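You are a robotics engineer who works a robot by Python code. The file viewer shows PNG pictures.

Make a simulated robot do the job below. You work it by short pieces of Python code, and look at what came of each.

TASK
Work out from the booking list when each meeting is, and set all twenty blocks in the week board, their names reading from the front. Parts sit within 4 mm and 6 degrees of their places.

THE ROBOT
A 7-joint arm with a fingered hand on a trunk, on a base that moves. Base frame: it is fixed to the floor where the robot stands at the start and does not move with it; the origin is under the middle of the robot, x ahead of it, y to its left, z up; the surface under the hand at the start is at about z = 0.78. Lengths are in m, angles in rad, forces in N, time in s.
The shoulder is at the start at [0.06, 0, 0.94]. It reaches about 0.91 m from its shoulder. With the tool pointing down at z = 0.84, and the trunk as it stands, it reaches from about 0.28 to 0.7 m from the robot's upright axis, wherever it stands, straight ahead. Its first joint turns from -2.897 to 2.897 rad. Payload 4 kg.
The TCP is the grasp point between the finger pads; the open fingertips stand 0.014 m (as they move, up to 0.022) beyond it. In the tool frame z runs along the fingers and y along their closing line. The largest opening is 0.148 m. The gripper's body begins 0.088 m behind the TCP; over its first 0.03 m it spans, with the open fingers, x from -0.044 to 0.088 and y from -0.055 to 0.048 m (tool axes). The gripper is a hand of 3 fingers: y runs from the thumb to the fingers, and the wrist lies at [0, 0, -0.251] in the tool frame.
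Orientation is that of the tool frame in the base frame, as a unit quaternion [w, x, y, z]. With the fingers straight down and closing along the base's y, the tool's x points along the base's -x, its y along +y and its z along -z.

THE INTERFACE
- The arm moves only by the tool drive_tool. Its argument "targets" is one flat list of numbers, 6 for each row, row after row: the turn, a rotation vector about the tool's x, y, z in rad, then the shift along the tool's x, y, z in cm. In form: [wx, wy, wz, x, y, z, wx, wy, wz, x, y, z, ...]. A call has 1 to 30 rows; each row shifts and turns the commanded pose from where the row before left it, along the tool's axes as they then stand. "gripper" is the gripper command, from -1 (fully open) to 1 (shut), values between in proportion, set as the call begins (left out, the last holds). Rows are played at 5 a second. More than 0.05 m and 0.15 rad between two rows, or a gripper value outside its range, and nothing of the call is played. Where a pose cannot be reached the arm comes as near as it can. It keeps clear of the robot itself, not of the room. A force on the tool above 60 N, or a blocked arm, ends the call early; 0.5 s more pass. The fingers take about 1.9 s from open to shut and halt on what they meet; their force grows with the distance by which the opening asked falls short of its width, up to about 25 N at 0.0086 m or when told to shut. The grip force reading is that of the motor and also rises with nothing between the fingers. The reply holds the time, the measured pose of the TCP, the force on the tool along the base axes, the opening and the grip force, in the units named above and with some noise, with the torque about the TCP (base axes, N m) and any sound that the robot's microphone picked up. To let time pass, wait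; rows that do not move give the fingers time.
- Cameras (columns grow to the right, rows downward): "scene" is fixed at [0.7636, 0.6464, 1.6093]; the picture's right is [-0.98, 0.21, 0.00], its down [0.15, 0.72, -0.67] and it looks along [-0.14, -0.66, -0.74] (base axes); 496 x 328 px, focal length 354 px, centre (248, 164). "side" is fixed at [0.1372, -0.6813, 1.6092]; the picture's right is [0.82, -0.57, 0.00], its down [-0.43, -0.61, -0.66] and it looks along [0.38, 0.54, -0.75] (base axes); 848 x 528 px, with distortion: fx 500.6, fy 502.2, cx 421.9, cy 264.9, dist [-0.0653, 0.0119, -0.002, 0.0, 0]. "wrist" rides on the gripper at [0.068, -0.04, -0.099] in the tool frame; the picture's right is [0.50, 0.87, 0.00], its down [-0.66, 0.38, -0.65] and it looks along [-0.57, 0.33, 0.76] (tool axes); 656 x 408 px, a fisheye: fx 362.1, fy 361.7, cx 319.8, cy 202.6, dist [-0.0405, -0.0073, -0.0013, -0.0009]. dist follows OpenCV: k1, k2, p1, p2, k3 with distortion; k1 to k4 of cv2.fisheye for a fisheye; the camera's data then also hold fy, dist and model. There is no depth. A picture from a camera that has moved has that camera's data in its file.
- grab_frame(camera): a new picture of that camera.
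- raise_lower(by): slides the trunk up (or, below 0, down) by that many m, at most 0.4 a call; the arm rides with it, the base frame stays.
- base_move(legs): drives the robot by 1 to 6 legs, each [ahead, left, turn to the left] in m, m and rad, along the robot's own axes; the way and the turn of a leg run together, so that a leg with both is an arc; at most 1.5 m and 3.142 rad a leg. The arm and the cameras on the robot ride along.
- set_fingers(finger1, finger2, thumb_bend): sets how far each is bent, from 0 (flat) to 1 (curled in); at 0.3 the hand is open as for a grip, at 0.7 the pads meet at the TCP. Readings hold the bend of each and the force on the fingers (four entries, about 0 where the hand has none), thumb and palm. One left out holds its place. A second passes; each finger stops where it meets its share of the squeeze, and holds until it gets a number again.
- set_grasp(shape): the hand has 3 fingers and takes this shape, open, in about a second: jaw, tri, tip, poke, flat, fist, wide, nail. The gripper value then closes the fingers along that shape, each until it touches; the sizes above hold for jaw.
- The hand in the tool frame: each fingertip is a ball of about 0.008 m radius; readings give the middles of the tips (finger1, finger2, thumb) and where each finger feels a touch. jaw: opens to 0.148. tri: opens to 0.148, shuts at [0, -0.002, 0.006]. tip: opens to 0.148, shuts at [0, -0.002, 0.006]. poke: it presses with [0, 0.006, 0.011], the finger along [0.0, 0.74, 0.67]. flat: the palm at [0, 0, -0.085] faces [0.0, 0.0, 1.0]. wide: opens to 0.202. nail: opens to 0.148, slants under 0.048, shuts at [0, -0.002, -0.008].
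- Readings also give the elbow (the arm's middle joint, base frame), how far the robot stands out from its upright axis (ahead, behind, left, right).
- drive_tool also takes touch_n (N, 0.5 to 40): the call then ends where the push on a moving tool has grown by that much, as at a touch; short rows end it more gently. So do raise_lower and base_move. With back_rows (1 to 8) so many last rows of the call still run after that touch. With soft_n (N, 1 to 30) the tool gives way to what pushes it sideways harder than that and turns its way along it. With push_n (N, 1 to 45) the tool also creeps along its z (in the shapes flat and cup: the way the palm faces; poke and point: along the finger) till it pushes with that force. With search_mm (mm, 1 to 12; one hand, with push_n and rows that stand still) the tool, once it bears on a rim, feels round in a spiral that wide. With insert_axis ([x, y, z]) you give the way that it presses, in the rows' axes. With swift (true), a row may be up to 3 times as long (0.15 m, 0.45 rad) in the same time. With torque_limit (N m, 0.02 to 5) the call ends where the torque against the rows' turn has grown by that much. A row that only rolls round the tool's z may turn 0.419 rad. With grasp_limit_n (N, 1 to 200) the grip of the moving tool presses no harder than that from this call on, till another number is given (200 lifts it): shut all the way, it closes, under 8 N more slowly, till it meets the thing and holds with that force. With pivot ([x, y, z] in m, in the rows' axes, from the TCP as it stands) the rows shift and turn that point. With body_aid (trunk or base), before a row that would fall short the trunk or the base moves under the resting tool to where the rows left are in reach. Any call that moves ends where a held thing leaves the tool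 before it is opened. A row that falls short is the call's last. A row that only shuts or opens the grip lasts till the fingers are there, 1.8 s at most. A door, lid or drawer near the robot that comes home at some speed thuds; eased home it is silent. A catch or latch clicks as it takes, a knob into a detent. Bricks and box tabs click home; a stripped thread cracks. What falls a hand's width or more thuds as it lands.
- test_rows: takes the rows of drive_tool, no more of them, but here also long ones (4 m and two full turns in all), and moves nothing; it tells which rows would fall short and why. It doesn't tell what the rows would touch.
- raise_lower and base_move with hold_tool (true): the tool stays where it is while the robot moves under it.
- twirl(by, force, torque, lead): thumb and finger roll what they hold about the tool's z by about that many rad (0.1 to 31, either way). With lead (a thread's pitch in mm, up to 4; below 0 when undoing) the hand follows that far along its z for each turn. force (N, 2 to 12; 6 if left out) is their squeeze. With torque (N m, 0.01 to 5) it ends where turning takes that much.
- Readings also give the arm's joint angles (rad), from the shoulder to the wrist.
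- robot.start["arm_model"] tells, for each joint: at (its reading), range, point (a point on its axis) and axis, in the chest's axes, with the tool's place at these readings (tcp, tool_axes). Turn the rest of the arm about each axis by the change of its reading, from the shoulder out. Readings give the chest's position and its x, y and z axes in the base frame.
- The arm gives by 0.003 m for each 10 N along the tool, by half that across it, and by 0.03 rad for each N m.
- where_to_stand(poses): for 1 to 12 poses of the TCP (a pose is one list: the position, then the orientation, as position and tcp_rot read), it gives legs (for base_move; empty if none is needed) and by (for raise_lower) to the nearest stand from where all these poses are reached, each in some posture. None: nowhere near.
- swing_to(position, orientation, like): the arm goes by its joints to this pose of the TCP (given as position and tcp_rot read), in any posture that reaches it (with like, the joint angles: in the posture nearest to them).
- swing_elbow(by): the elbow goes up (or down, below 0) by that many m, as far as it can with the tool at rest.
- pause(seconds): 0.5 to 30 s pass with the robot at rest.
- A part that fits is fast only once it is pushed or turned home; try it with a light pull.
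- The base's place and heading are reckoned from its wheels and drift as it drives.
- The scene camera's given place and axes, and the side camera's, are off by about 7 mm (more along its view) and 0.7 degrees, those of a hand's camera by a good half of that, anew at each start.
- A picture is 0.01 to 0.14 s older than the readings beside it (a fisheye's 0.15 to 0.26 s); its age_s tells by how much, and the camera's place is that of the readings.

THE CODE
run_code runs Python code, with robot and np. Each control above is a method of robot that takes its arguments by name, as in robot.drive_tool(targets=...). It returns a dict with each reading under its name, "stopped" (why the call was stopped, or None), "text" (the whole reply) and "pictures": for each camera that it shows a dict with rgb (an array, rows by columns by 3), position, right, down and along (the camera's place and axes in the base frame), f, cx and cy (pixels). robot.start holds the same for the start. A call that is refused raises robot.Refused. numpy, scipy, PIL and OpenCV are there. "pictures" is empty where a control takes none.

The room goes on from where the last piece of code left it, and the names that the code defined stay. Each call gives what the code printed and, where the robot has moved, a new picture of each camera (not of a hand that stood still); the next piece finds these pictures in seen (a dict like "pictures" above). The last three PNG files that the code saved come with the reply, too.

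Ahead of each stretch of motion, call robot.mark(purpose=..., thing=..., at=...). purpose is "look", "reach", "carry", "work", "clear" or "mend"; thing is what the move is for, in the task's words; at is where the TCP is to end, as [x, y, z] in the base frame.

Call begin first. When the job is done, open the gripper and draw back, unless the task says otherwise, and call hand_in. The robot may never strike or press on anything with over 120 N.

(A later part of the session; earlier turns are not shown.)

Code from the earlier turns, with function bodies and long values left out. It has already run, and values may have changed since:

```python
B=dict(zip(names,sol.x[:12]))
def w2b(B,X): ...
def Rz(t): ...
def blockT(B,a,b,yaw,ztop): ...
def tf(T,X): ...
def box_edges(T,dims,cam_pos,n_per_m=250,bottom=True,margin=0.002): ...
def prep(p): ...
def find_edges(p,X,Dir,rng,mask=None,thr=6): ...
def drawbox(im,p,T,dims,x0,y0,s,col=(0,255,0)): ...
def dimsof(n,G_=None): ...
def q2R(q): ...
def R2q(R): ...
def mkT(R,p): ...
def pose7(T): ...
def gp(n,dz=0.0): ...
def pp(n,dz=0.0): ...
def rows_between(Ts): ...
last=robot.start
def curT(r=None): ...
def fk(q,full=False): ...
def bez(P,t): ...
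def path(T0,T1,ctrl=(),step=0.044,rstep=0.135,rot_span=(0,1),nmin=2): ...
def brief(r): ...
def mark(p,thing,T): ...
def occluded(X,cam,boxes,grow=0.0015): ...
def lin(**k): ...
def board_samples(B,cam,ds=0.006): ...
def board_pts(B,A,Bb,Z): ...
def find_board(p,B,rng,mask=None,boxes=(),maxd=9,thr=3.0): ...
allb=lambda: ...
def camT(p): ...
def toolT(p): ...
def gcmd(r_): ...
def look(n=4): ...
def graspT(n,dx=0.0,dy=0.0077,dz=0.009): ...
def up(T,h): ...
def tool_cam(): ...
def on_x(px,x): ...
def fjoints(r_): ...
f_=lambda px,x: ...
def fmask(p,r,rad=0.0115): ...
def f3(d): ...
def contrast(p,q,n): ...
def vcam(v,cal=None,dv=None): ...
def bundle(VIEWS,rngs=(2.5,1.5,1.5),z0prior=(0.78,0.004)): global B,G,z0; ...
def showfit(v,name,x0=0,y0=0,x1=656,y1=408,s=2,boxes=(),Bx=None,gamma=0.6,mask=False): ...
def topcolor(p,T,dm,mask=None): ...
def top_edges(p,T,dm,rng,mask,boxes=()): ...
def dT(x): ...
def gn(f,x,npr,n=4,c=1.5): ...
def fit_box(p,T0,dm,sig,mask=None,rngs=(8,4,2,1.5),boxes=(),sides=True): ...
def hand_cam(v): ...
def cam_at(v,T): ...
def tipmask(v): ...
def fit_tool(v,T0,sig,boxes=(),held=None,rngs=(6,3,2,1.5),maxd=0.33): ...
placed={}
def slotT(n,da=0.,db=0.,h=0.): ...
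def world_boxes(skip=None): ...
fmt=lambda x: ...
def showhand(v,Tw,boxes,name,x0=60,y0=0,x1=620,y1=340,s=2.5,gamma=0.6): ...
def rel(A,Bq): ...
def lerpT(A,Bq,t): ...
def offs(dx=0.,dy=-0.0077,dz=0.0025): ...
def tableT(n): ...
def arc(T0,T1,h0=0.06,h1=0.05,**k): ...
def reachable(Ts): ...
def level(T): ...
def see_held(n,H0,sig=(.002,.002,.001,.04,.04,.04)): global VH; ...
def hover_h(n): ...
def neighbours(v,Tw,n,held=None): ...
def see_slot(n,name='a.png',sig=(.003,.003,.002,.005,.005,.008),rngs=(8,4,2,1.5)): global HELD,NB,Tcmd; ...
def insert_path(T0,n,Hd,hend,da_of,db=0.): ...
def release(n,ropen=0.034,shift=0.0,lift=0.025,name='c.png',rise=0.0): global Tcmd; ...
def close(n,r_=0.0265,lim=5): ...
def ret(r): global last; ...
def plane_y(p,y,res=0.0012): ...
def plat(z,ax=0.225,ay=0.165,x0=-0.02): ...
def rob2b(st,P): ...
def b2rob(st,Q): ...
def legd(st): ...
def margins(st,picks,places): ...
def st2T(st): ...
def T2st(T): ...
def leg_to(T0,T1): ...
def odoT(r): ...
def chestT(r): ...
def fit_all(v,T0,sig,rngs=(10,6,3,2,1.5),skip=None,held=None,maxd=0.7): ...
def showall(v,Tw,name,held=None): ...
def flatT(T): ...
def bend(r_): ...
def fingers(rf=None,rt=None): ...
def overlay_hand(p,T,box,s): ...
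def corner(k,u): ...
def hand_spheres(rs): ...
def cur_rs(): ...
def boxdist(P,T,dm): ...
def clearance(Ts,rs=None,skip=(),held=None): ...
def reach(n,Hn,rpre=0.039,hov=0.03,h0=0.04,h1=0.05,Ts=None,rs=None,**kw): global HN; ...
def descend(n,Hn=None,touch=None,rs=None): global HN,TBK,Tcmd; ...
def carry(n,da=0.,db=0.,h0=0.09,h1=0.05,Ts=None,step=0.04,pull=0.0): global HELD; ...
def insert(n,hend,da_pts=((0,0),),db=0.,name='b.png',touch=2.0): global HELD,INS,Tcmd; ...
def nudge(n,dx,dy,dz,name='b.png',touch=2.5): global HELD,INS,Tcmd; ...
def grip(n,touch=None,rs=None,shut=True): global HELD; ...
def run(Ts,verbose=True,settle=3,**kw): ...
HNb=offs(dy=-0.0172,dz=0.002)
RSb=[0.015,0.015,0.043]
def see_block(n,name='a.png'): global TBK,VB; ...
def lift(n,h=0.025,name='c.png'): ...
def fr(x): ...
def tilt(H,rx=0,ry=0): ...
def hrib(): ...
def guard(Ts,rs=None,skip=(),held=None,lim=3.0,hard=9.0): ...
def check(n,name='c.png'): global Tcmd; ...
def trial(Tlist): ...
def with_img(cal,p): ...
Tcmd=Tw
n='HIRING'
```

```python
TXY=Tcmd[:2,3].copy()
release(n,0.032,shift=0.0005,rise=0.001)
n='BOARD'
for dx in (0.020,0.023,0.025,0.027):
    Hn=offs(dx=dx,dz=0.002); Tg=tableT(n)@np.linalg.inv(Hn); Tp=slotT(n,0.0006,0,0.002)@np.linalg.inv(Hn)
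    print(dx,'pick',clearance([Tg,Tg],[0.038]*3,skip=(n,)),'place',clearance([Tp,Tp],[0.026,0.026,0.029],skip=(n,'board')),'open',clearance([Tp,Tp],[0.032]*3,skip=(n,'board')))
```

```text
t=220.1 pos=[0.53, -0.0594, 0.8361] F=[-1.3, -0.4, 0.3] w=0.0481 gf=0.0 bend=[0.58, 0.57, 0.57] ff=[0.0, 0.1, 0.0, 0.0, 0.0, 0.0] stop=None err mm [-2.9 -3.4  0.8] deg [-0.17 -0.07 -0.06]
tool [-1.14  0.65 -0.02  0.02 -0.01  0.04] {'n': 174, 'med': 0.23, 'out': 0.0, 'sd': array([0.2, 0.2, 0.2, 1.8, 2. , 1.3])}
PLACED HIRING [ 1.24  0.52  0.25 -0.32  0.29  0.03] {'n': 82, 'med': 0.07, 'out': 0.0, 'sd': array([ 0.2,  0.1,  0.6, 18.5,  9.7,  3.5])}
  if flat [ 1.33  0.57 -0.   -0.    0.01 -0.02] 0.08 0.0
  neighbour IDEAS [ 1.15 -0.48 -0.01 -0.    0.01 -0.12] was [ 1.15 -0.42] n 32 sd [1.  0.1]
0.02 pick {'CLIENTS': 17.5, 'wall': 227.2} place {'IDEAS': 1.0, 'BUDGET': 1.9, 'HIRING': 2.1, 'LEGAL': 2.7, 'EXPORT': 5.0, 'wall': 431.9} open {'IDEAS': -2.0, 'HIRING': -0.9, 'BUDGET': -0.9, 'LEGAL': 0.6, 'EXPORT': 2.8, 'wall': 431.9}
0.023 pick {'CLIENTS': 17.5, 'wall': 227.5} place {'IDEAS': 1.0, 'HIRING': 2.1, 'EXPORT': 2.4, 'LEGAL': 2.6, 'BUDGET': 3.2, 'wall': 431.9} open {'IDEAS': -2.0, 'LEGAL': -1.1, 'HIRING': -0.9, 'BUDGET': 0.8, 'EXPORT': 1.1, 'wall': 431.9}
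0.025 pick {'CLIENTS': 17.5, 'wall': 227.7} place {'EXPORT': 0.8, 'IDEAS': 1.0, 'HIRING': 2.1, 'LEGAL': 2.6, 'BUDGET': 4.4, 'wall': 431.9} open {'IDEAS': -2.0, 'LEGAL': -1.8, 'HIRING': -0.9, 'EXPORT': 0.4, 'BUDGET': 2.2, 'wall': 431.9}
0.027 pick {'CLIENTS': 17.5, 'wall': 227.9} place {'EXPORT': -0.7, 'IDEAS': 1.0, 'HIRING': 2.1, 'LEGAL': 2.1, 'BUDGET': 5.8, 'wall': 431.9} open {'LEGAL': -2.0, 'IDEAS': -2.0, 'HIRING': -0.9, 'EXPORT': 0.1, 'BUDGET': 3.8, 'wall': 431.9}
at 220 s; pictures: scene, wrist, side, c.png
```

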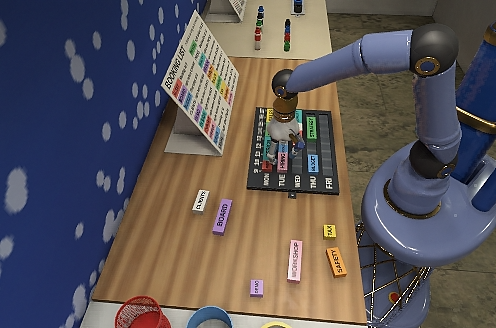

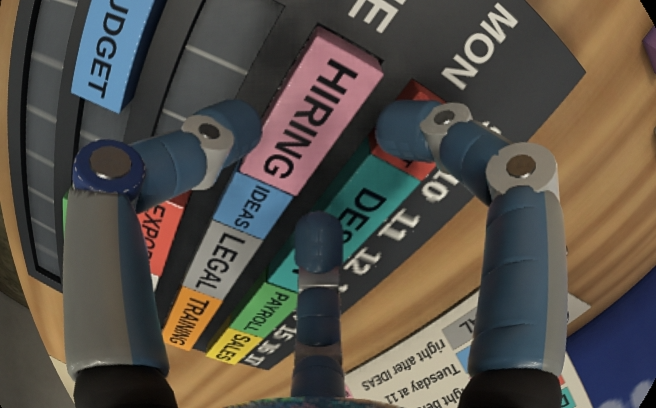

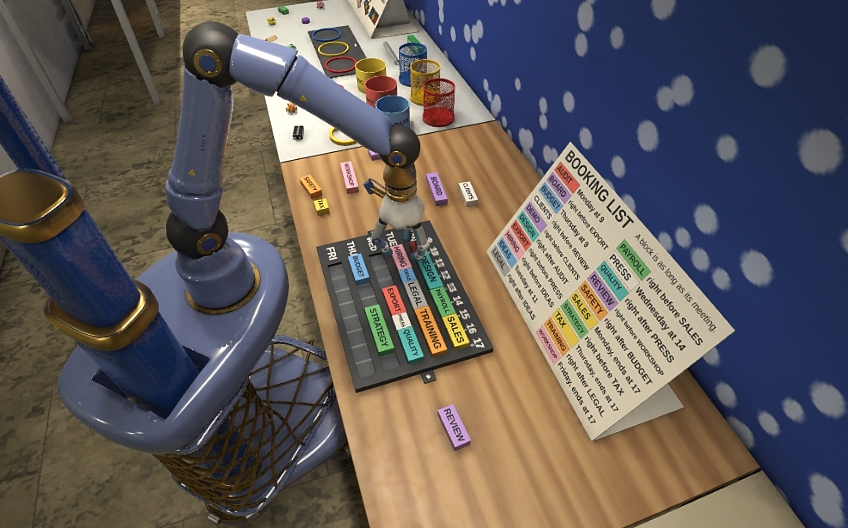

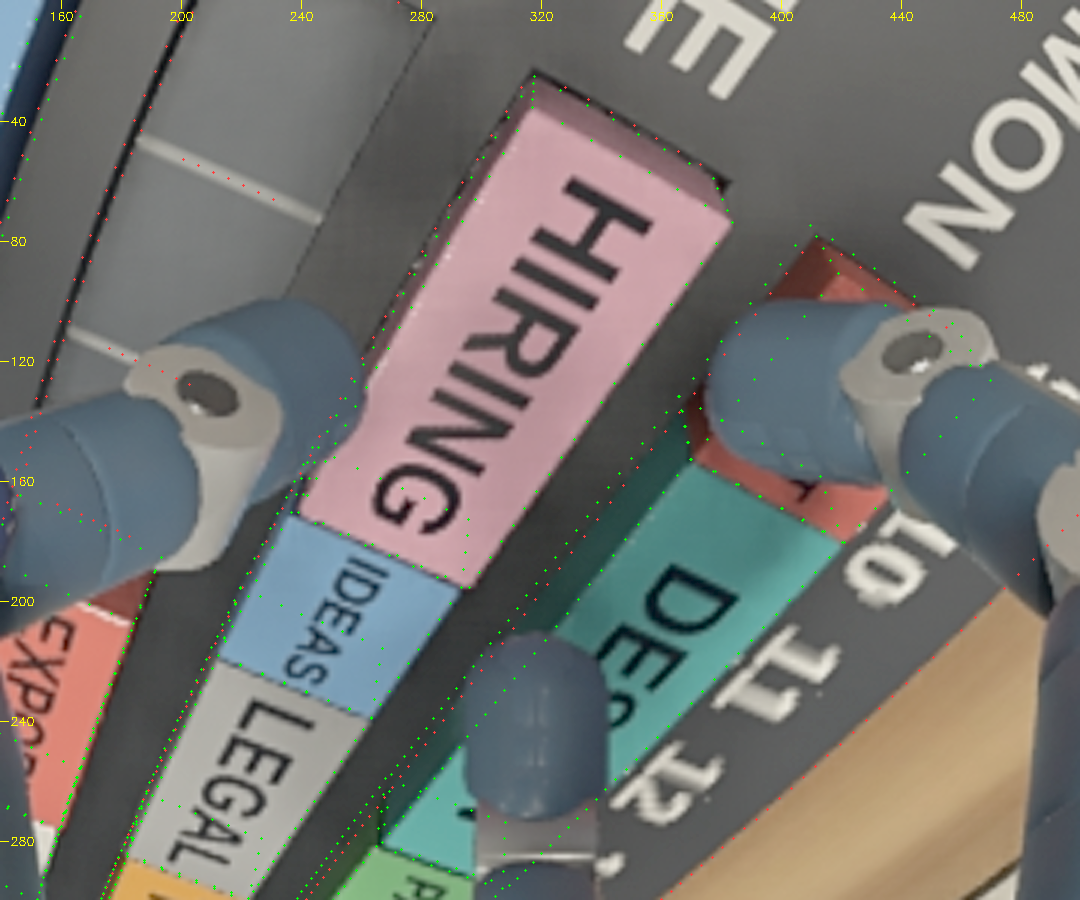

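```python
n='BOARD'; HELD=None
reach(n,offs(dx=0.023,dz=0.0025),rpre=0.038,h0=0.03,h1=0.035)
print(last['joint angles'])
```

```text
at grasp [-0.1457 -0.1022  0.801 ] {'BOARD': 2.9, 'CLIENTS': 17.7, 'wall': 227.5}
clearance {'AUDIT': 18.0, 'DESIGN': 18.5, 'BOARD': 20.1, 'HIRING': 21.4, 'IDEAS': 22.7, 'board': 29.3, 'wall': 227.5}
t=222.4 pos=[0.7287, 0.0721, 0.8309] F=[0.5, -0.3, 0.0] w=0.0596 gf=0.1 bend=[0.54, 0.54, 0.54] ff=[0.1, 0.0, 0.0, 0.0, 0.1, 0.0] stop=None err mm [-5.7 -2.6 -0.1] deg [0.38 0.25 0.06]
seen BOARD [ 0.23  2.28  0.77 -0.06 -0.03 -0.19] {'n': 130, 'med': 0.08, 'out': 0.0, 'sd': array([0.4, 0.1, 0.4, 4.3, 4.7, 2.1])}
[0.332, 0.742, -0.531, 1.288, 0.377, 1.213, 0.052]
at 222 s; pictures: scene, wrist, side, a.png
```

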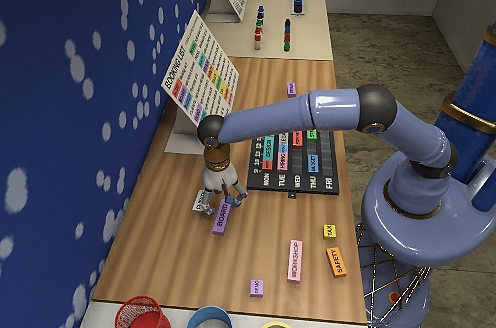

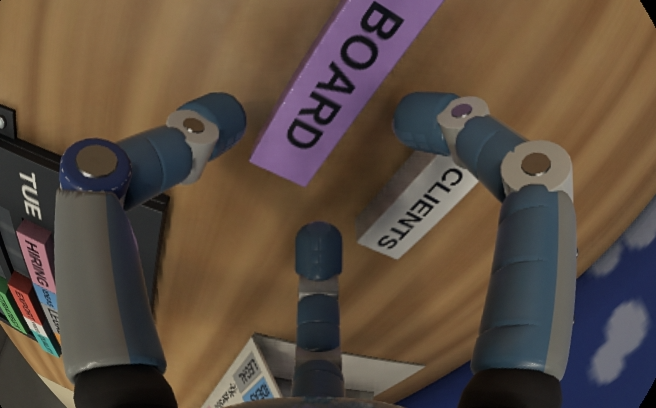

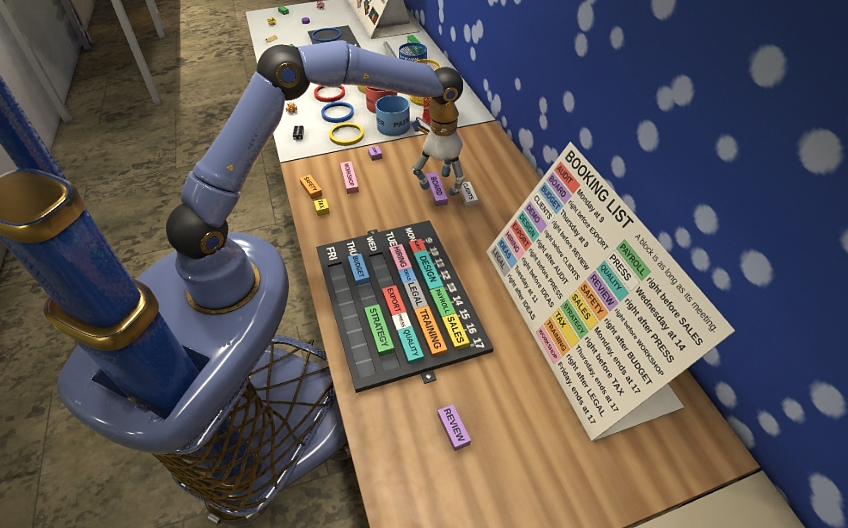

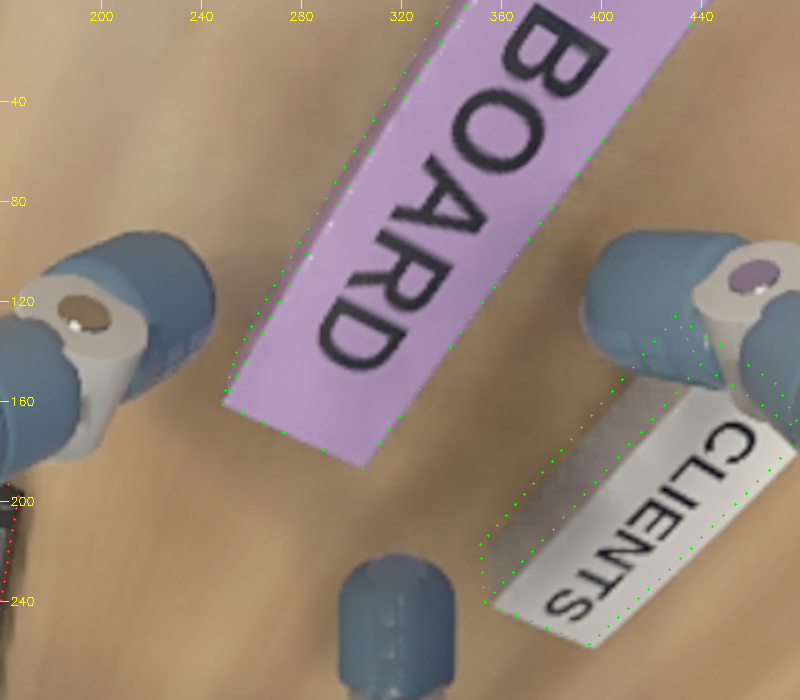

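```python
HN=offs(dx=0.023,dy=-0.0080,dz=0.0022)
grip(n)
carry(n,da=-0.0005,pull=0.0,h0=0.075,h1=0.04)
```

```text
clearance {'CLIENTS': 17.6, 'wall': 227.1}
t=223.9 pos=[0.733, 0.0711, 0.8015] F=[-0.2, -0.7, 0.3] w=0.0596 gf=0.0 bend=[0.54, 0.54, 0.54] ff=[0.0, 0.0, 0.0, 0.0, 0.1, 0.0] stop=None err mm [-1.6 -3.5  0.8] deg [ 0.35  0.1  -0.25]
before closing [ 0.97 -1.32  0.01 -0.12 -0.11  0.28] {'n': 135, 'med': 0.09, 'out': 0.0, 'sd': array([0.4, 0.1, 0.3, 4.4, 5. , 1.9])}
t=225.2 pos=[0.733, 0.0711, 0.8015] F=[-0.2, -0.2, -0.2] w=0.0423 gf=5.2 bend=[0.61, 0.61, 0.58] ff=[2.0, 2.0, 0.0, 0.1, 3.9, 0.1] stop=None err mm [-1.6 -3.5  0.8] deg [ 0.35  0.1  -0.25]
tips [[0.0216, 0.0133, 0.0047], [-0.0217, 0.0141, 0.0046], [0.0, -0.0292, 0.0053]] touch [[0.0217, 0.0075, 0.0051], [-0.0219, 0.0072, 0.006], [-0.0006, -0.0223, 0.0047]]
held [ 0.05 -0.54 -0.18 -0.25 -0.5   0.04] {'n': 101, 'med': 0.08, 'out': 0.01, 'sd': array([ 0.7,  0.1,  0.3,  7. , 10.6,  3.3])} z 0.0024
clearance {'EXPORT': 7.6, 'IDEAS': 14.3, 'HIRING': 14.9, 'BUDGET': 15.6, 'LEGAL': 16.4, 'board': 17.5, 'CLIENTS': 24.2, 'wall': 230.0}
t=228.1 pos=[0.4747, -0.084, 0.8335] F=[0.6, 0.1, 0.0] w=0.0409 gf=5.0 bend=[0.62, 0.62, 0.58] ff=[2.7, 2.5, 0.1, 0.1, 5.3, 0.2] stop=None err mm [-3.3 -2.6  0.2] deg [ 0.02  0.16 -0.14]
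tips [[0.0202, 0.0133, 0.0048], [-0.02, 0.0129, 0.0044], [0.0, -0.0292, 0.0053]] touch [[0.0209, 0.0076, 0.0052], [-0.0195, 0.0071, 0.005], [-0.0002, -0.0232, 0.0046]] [0.506, 0.213, -0.723, 2.101, 0.182, 0.888, -0.497] [0.13, 0.0965, 0.9381]
held [ 0.32 -0.54 -0.12  0.38 -1.1   0.51] {'n': 96, 'med': 0.09, 'out': 0.0, 'sd': array([ 0.7,  0.1,  0.3,  7.4, 10.9,  3.1])} z 0.0025
tool [ 0.69  1.12  0.42  0.15 -0.06  0.23] {'n': 101, 'med': 0.1, 'out': 0.0, 'sd': array([0.3, 0.4, 0.2, 2.8, 1.8, 1.6])}
block in slot frame [-0.89  0.67 24.46 -0.03 -1.66  0.32]
  neighbour EXPORT [ 1.28  0.31 -0.05 -0.    0.02  0.32] was [ 1.28 -0.31] n 56 sd [1.  0.1]
at 228 s; pictures: scene, wrist, side, a.png
```

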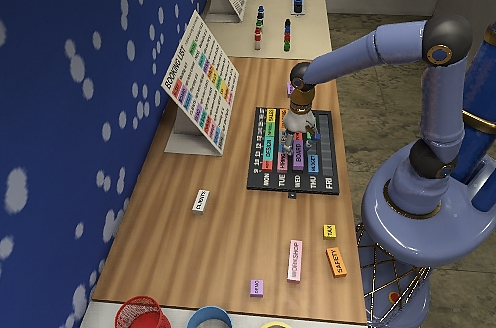

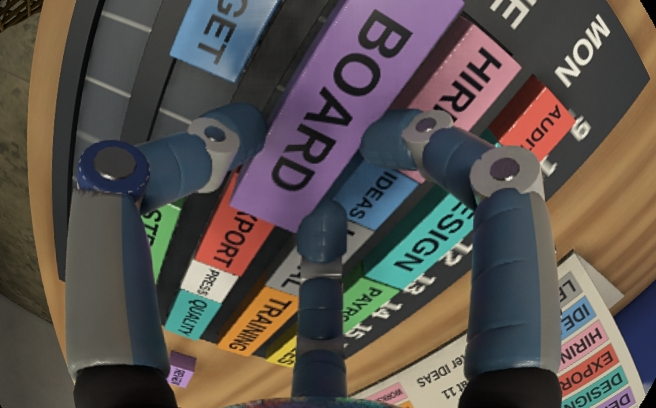

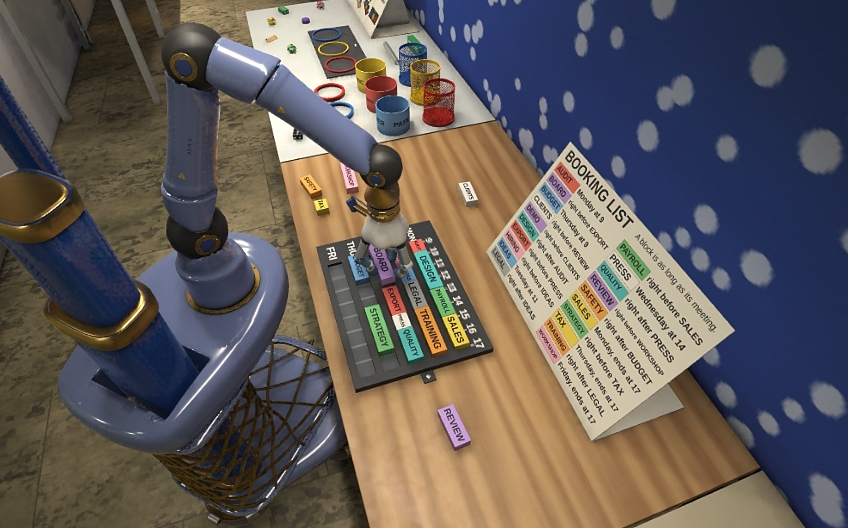

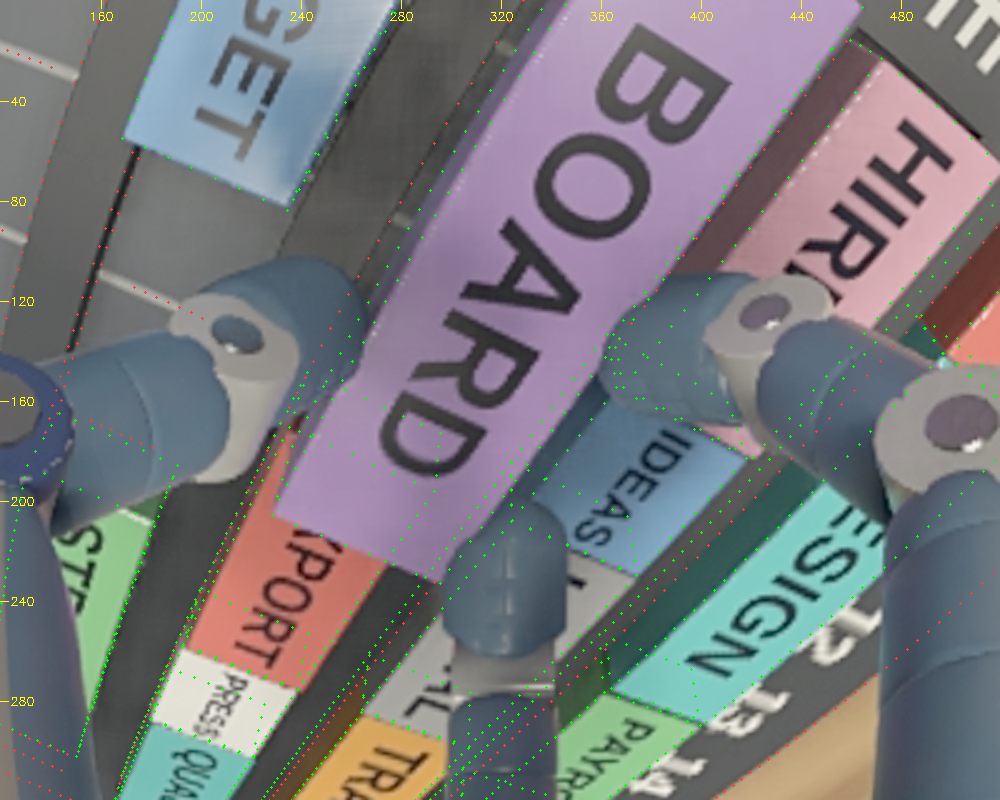

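```python
Tw,x,info=fit_all(VH,Tcmd,[.002,.002,.002,.005,.005,.008],rngs=(4,3,2,1.5),skip=n,held=(HELD,dimsof(n)),maxd=0.3); print(fmt(x),info); print(rel(slotT(n),Tw@HELD))
showhand(VH,Tw,world_boxes(n)+[(Tw@HELD,dimsof(n))],'a.png',100,0,560,330,2.8)
print({k:rel(slotT(k),T_)[:2] for k,T_ in placed.items()})
```

```text
[-0.31 -0.45  0.3  -0.17  0.15 -0.  ] {'n': 521, 'med': 0.14, 'out': 0.01, 'sd': array([0.2, 0.2, 0.1, 1.7, 1.3, 1.2])}
[-0.59  0.22 24.2   0.14 -1.51  0.32]
{'LEGAL': array([ 0.5, -0.5]), 'SALES': array([-0.05, -0.33]), 'QUALITY': array([ 0.77, -0.51]), 'AUDIT': array([-0.58,  0.42]), 'DESIGN': array([-1.28,  0.21]), 'PAYROLL': array([-0.08, -0.15]), 'TRAINING': array([ 0.65, -0.25]), 'IDEAS': array([ 1.15, -0.48]), 'PRESS': array([ 1.17, -0.55]), 'EXPORT': array([ 1.28, -0.31]), 'STRATEGY': array([ 1.32, -0.41]), 'BUDGET': array([-0.52, -0.39]), 'HIRING': array([1.33, 0.57])}
at 228 s; pictures: a.png
```

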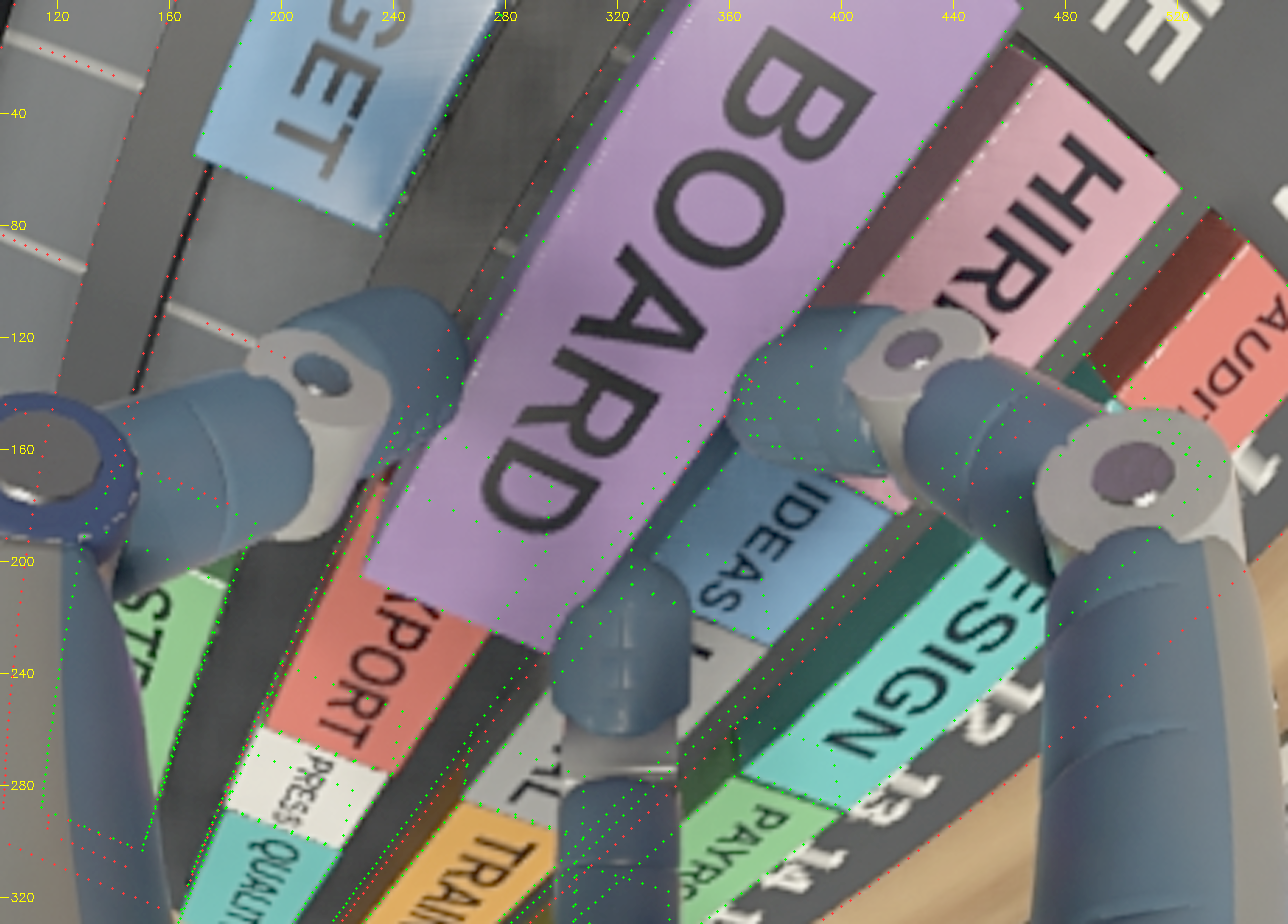

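```python
Tcmd=Tw
def resight(n,name='b.png',sig=(.002,.002,.002,.005,.005,.008)):
    global HELD,Tcmd,VH,INS
    VH=v=look()
    HELD,x,info=fit_box(hand_cam(v),HELD,dimsof(n),[.001,.002,.001,.02,.02,.04],tipmask(v),sides=False); print('held',fmt(x),info)
    Tw,x,info=fit_all(v,Tcmd,sig,rngs=(6,4,3,2,1.5),skip=n,held=(HELD,dimsof(n)),maxd=0.3); print('tool',fmt(x),info)
    Tcmd=Tw; INS=rel(slotT(n),Tw@HELD); print('block in slot frame',INS)
    showhand(v,Tw,world_boxes(n)+[(Tw@HELD,dimsof(n))],name,160,0,500,300,3); return INS
def lower(n,hend,da_pts,db=0.,touch=2.0):
    hp=np.array(sorted(da_pts))/1000; iH=np.linalg.inv(HELD); h0=(np.linalg.inv(slotT(n))@Tcmd@HELD)[2,3]
    k=max(2,int(np.ceil((h0-0.001-hend)/0.0035))); Ts=[Tcmd]
    for i,h in enumerate(np.linspace(h0-0.001,hend,k+1)):
        Te=slotT(n,np.interp(h,hp[:,0],hp[:,1]),db,h)@iH; T=lerpT(Tcmd,Te,0.7) if i==0 else Te; T[2,3]=Te[2,3]; Ts.append(T)
    reachable(Ts); mark('carry',n+' block',up(Ts[-1],0.002-hend)); r=run(Ts,touch_n=touch)
    if r['stopped']: raise RuntimeError(r['stopped'])
    return resight(n)
lower(n,0.0115,[(17,-0.5),(11.5,0.5)],db=-0.0002)
```

```text
t=229.9 pos=[0.4759, -0.0847, 0.8204] F=[-0.1, -0.3, 0.2] w=0.0389 gf=4.4 bend=[0.62, 0.62, 0.59] ff=[2.5, 2.4, 0.0, 0.1, 5.1, 0.0] stop=None err mm [-2.4 -2.4  1.2] deg [ 0.1   0.01 -0.  ]
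held [-0.12 -0.32 -0.05  0.9   0.5  -0.81] {'n': 77, 'med': 0.09, 'out': 0.0, 'sd': array([ 0.6,  0.1,  0.4, 13.5,  9.2,  2.9])}
tool [ 0.28  1.41  0.27  0.03  0.1  -0.07] {'n': 520, 'med': 0.16, 'out': 0.02, 'sd': array([0.2, 0.1, 0.1, 1.5, 1.3, 1.2])}
block in slot frame [ 0.11  1.26 11.23  0.87  0.6  -0.74]
at 230 s; pictures: scene, wrist, side, b.png
```

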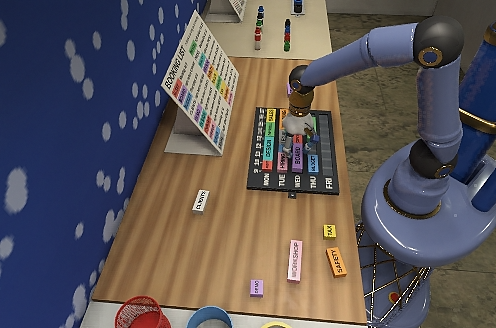

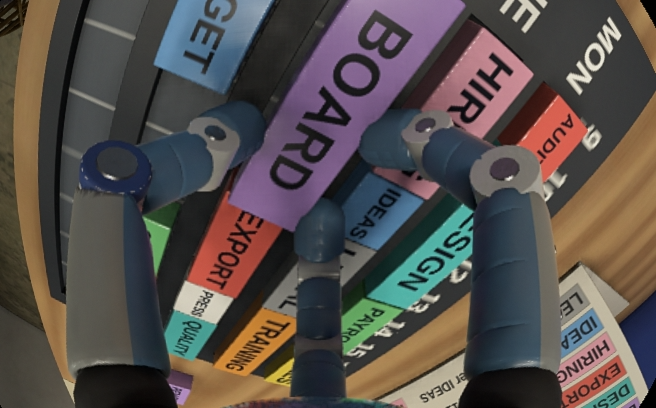

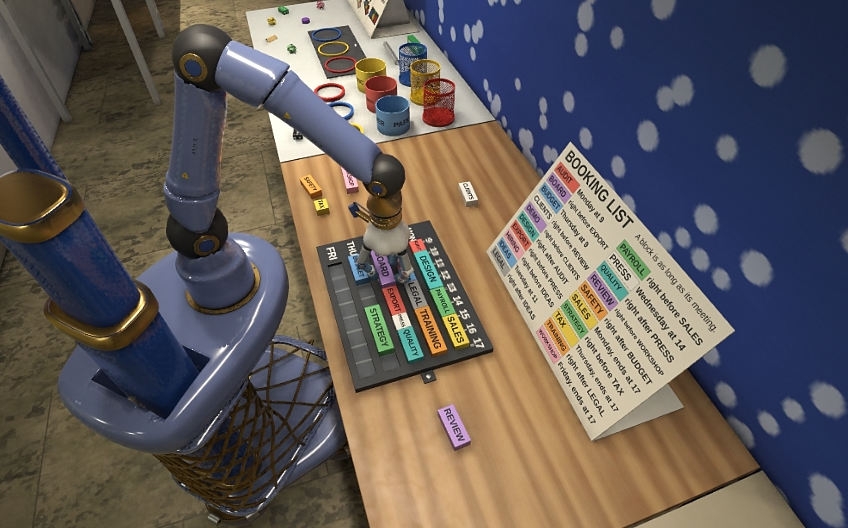

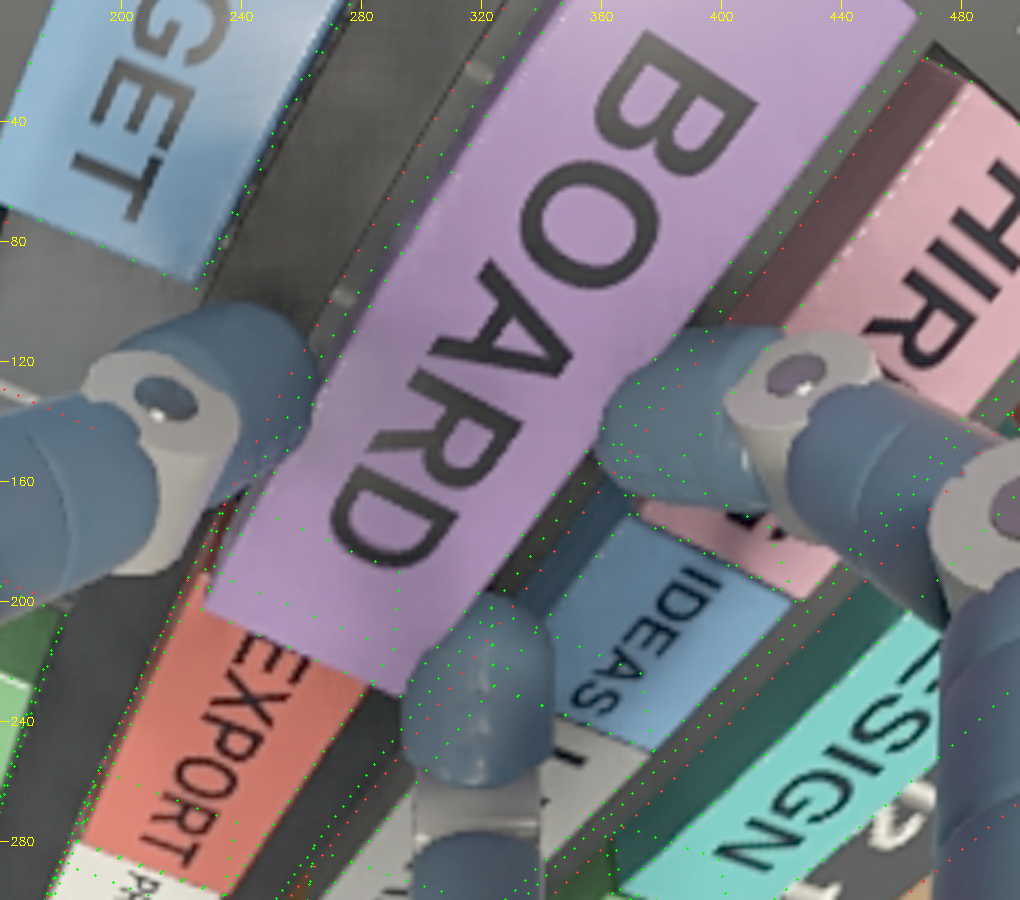

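```python
print(hrib())
insert(n,hrib()+0.0008,[(17,0.7),(10,0.7)],db=-0.0003)
```

```text
0.0014345512568772535
t=231.7 pos=[0.475, -0.0852, 0.8105] F=[-0.2, 0.1, -1.1] w=0.0389 gf=5.0 bend=[0.62, 0.62, 0.59] ff=[2.7, 2.9, 0.0, 0.0, 5.3, 0.0] stop=None err mm [-4.  -2.5  0.4] deg [ 0.01  0.2  -0.3 ]
touch [[0.0213, 0.0065, 0.0053], [-0.0212, 0.0084, 0.0052], [-0.0002, -0.0243, 0.0055]]
held [ 0.11 -0.16 -0.14  0.31 -0.08  0.17] {'n': 76, 'med': 0.08, 'out': 0.0, 'sd': array([ 0.8,  0.1,  0.5, 16.9, 11.1,  3.1])}
tool [-0.32 -0.   -0.3   0.24 -0.08  0.22] {'n': 92, 'med': 0.15, 'out': 0.0, 'sd': array([0.4, 0.3, 0.2, 2.3, 2. , 2.7])}
block in slot frame [ 1.1   0.22  2.39  0.07 -0.17 -0.04]
at 232 s; pictures: scene, wrist, side, b.png
```

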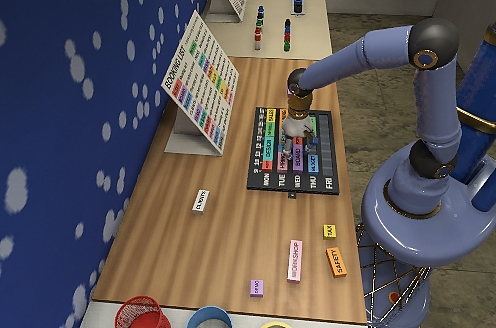

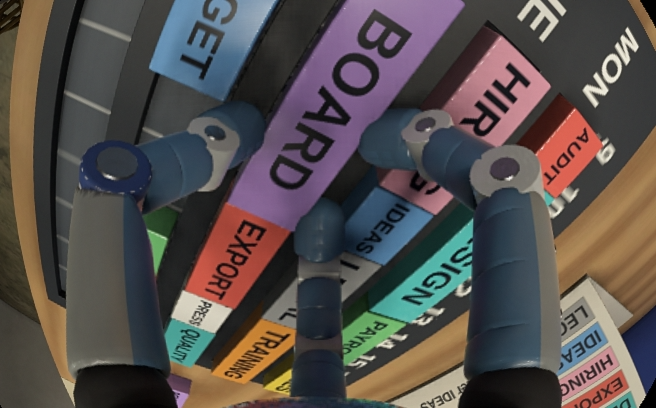

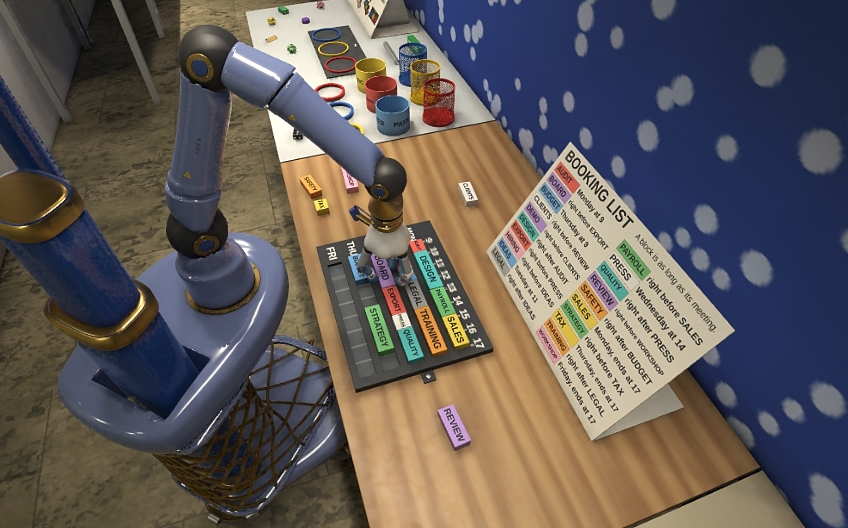

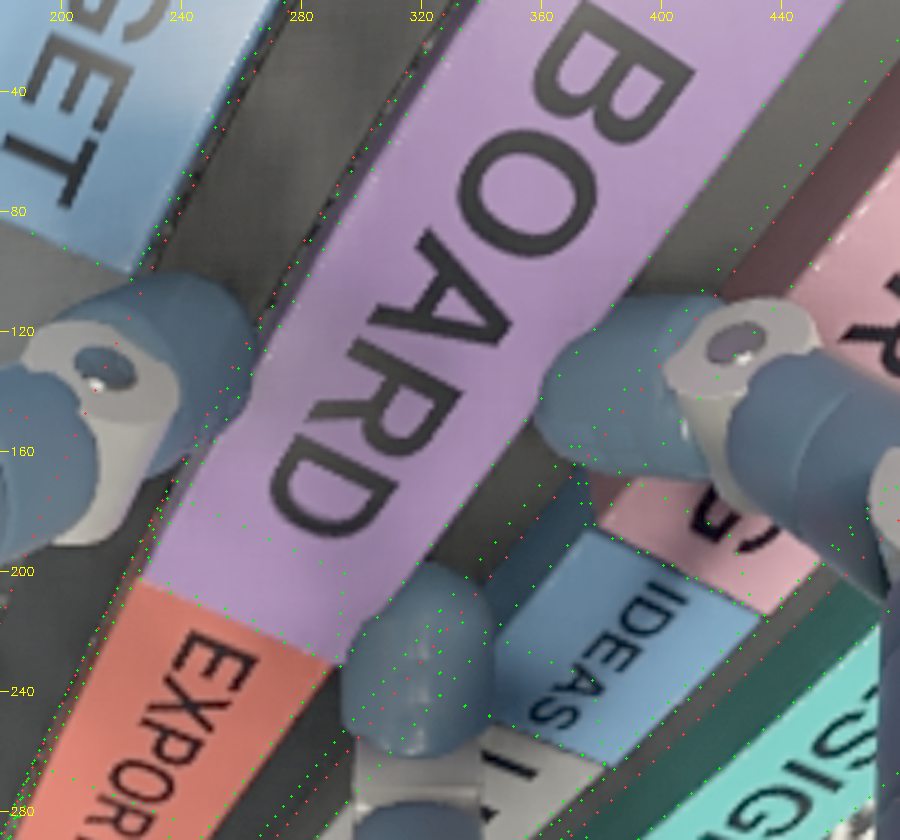

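```python
TXY=Tcmd[:2,3].copy()
release(n,0.0315,shift=0.0003,rise=0.001)
for m,Hm in [('SAFETY',offs(dz=0.002)),('TAX',HNb)]:
    Tg=tableT(m)@np.linalg.inv(Hm); print(m,w2b(B,Tg[:3,3]).round(3),clearance([Tg,Tg],[0.038]*3 if m!='TAX' else RSb,skip=(m,)))
print(HNb.round(4),RSb)
```

```text
t=233.4 pos=[0.4759, -0.0853, 0.8375] F=[-0.1, -1.5, 0.4] w=0.0474 gf=0.1 bend=[0.58, 0.57, 0.57] ff=[0.0, 0.0, 0.0, 0.0, 0.0, 0.1] stop=None err mm [-2.7 -2.4  1.1] deg [ 0.02 -0.06 -0.08]
tool [ 0.54  0.01 -0.29  0.03 -0.05  0.06] {'n': 102, 'med': 0.1, 'out': 0.0, 'sd': array([0.3, 0.3, 0.2, 2.6, 1.7, 1.5])}
PLACED BOARD [ 1.21  0.13  0.07 -0.63 -0.17 -0.08] {'n': 88, 'med': 0.06, 'out': 0.0, 'sd': array([ 1.1,  0.1,  0.8, 26.3, 21.8,  6.5])}
  if flat [ 1.39  0.12 -0.03 -0.01 -0.   -0.03] 0.08 0.0
  neighbour EXPORT [ 1.28  0.34 -0.02  0.    0.03  0.1 ] was [ 1.28 -0.31] n 68 sd [1.  0.1]
SAFETY [-0.282  0.195  0.801] {'TAX': 28.3, 'wall': 518.7}
TAX [-0.195  0.174  0.801] {'SAFETY': 27.8, 'wall': 505.9}
[[-1.      0.      0.      0.    ]
 [ 0.      1.      0.     -0.0172]
 [ 0.      0.     -1.      0.002 ]
 [ 0.      0.      0.      1.    ]] [0.015, 0.015, 0.043]
at 233 s; pictures: scene, wrist, side, c.png
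```

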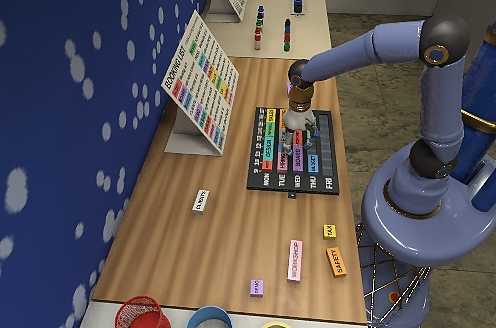

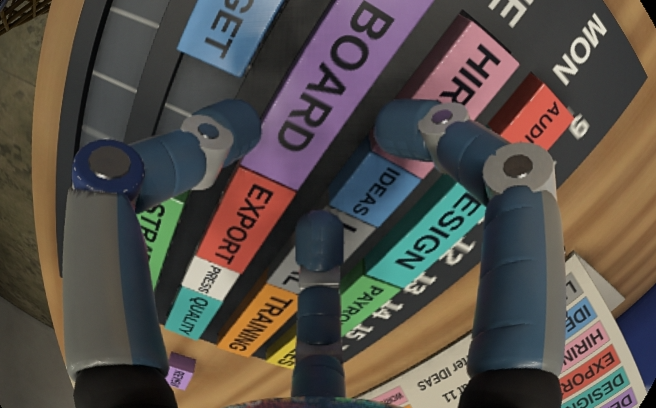

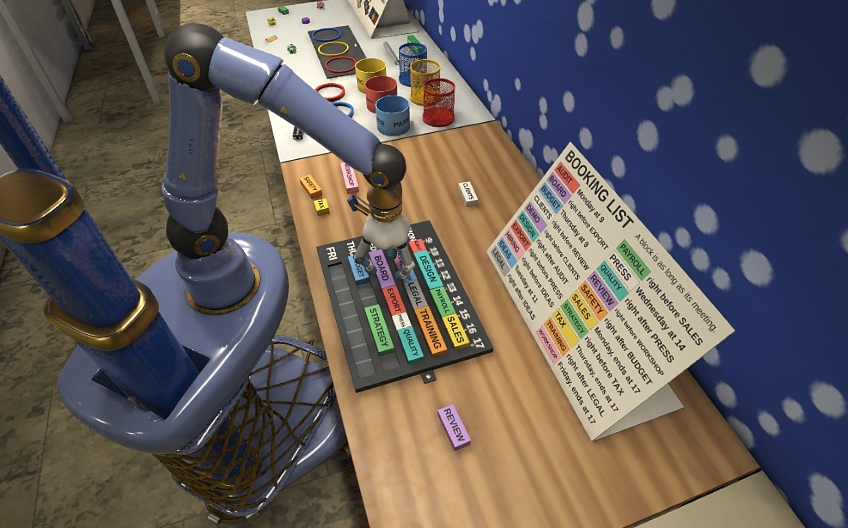

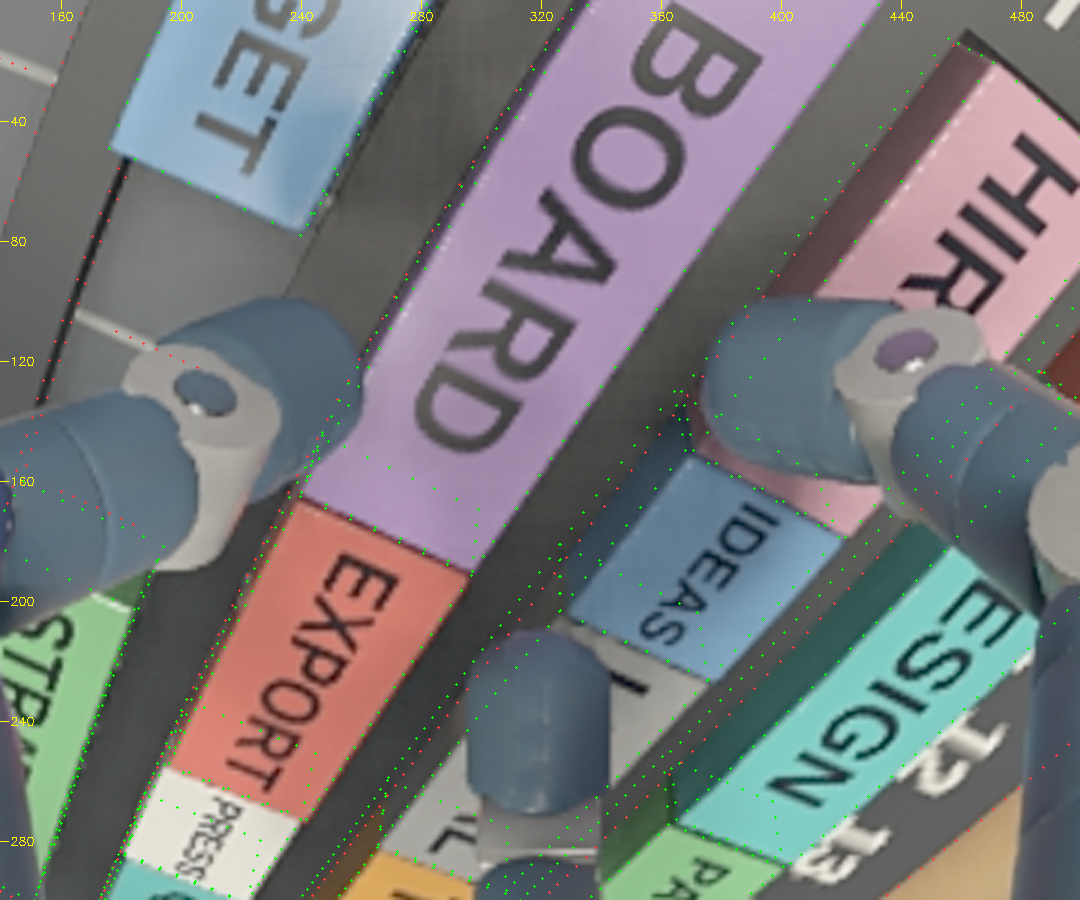

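```python
n='SAFETY'; HELD=None
reach(n,offs(dz=0.002),rpre=0.038,h0=0.03,h1=0.035)
print(last['joint angles'])
```

```text
at grasp [-0.282   0.1951  0.8005] {'SAFETY': 2.9, 'TAX': 28.3, 'wall': 518.7}
clearance {'IDEAS': 18.3, 'LEGAL': 18.4, 'HIRING': 19.5, 'SAFETY': 19.6, 'BUDGET': 20.1, 'BOARD': 20.9, 'EXPORT': 21.0, 'board': 29.5, 'wall': 428.4}
t=236.3 pos=[0.4829, 0.2877, 0.8313] F=[0.1, 0.0, -0.1] w=0.0595 gf=0.1 bend=[0.54, 0.54, 0.54] ff=[0.0, 0.1, 0.0, 0.1, 0.1, 0.0] stop=None err mm [-5.2 -2.3  0.8] deg [-0.    0.    0.07]
seen SAFETY [-0.26  3.1   0.5  -0.21  0.02  0.19] {'n': 136, 'med': 0.15, 'out': 0.0, 'sd': array([0.1, 0.1, 0.3, 4.3, 4.2, 2.7])}
[-0.113, 0.119, -0.182, 2.171, 0.028, 0.855, 0.517]
at 236 s; pictures: scene, wrist, side, a.png
```

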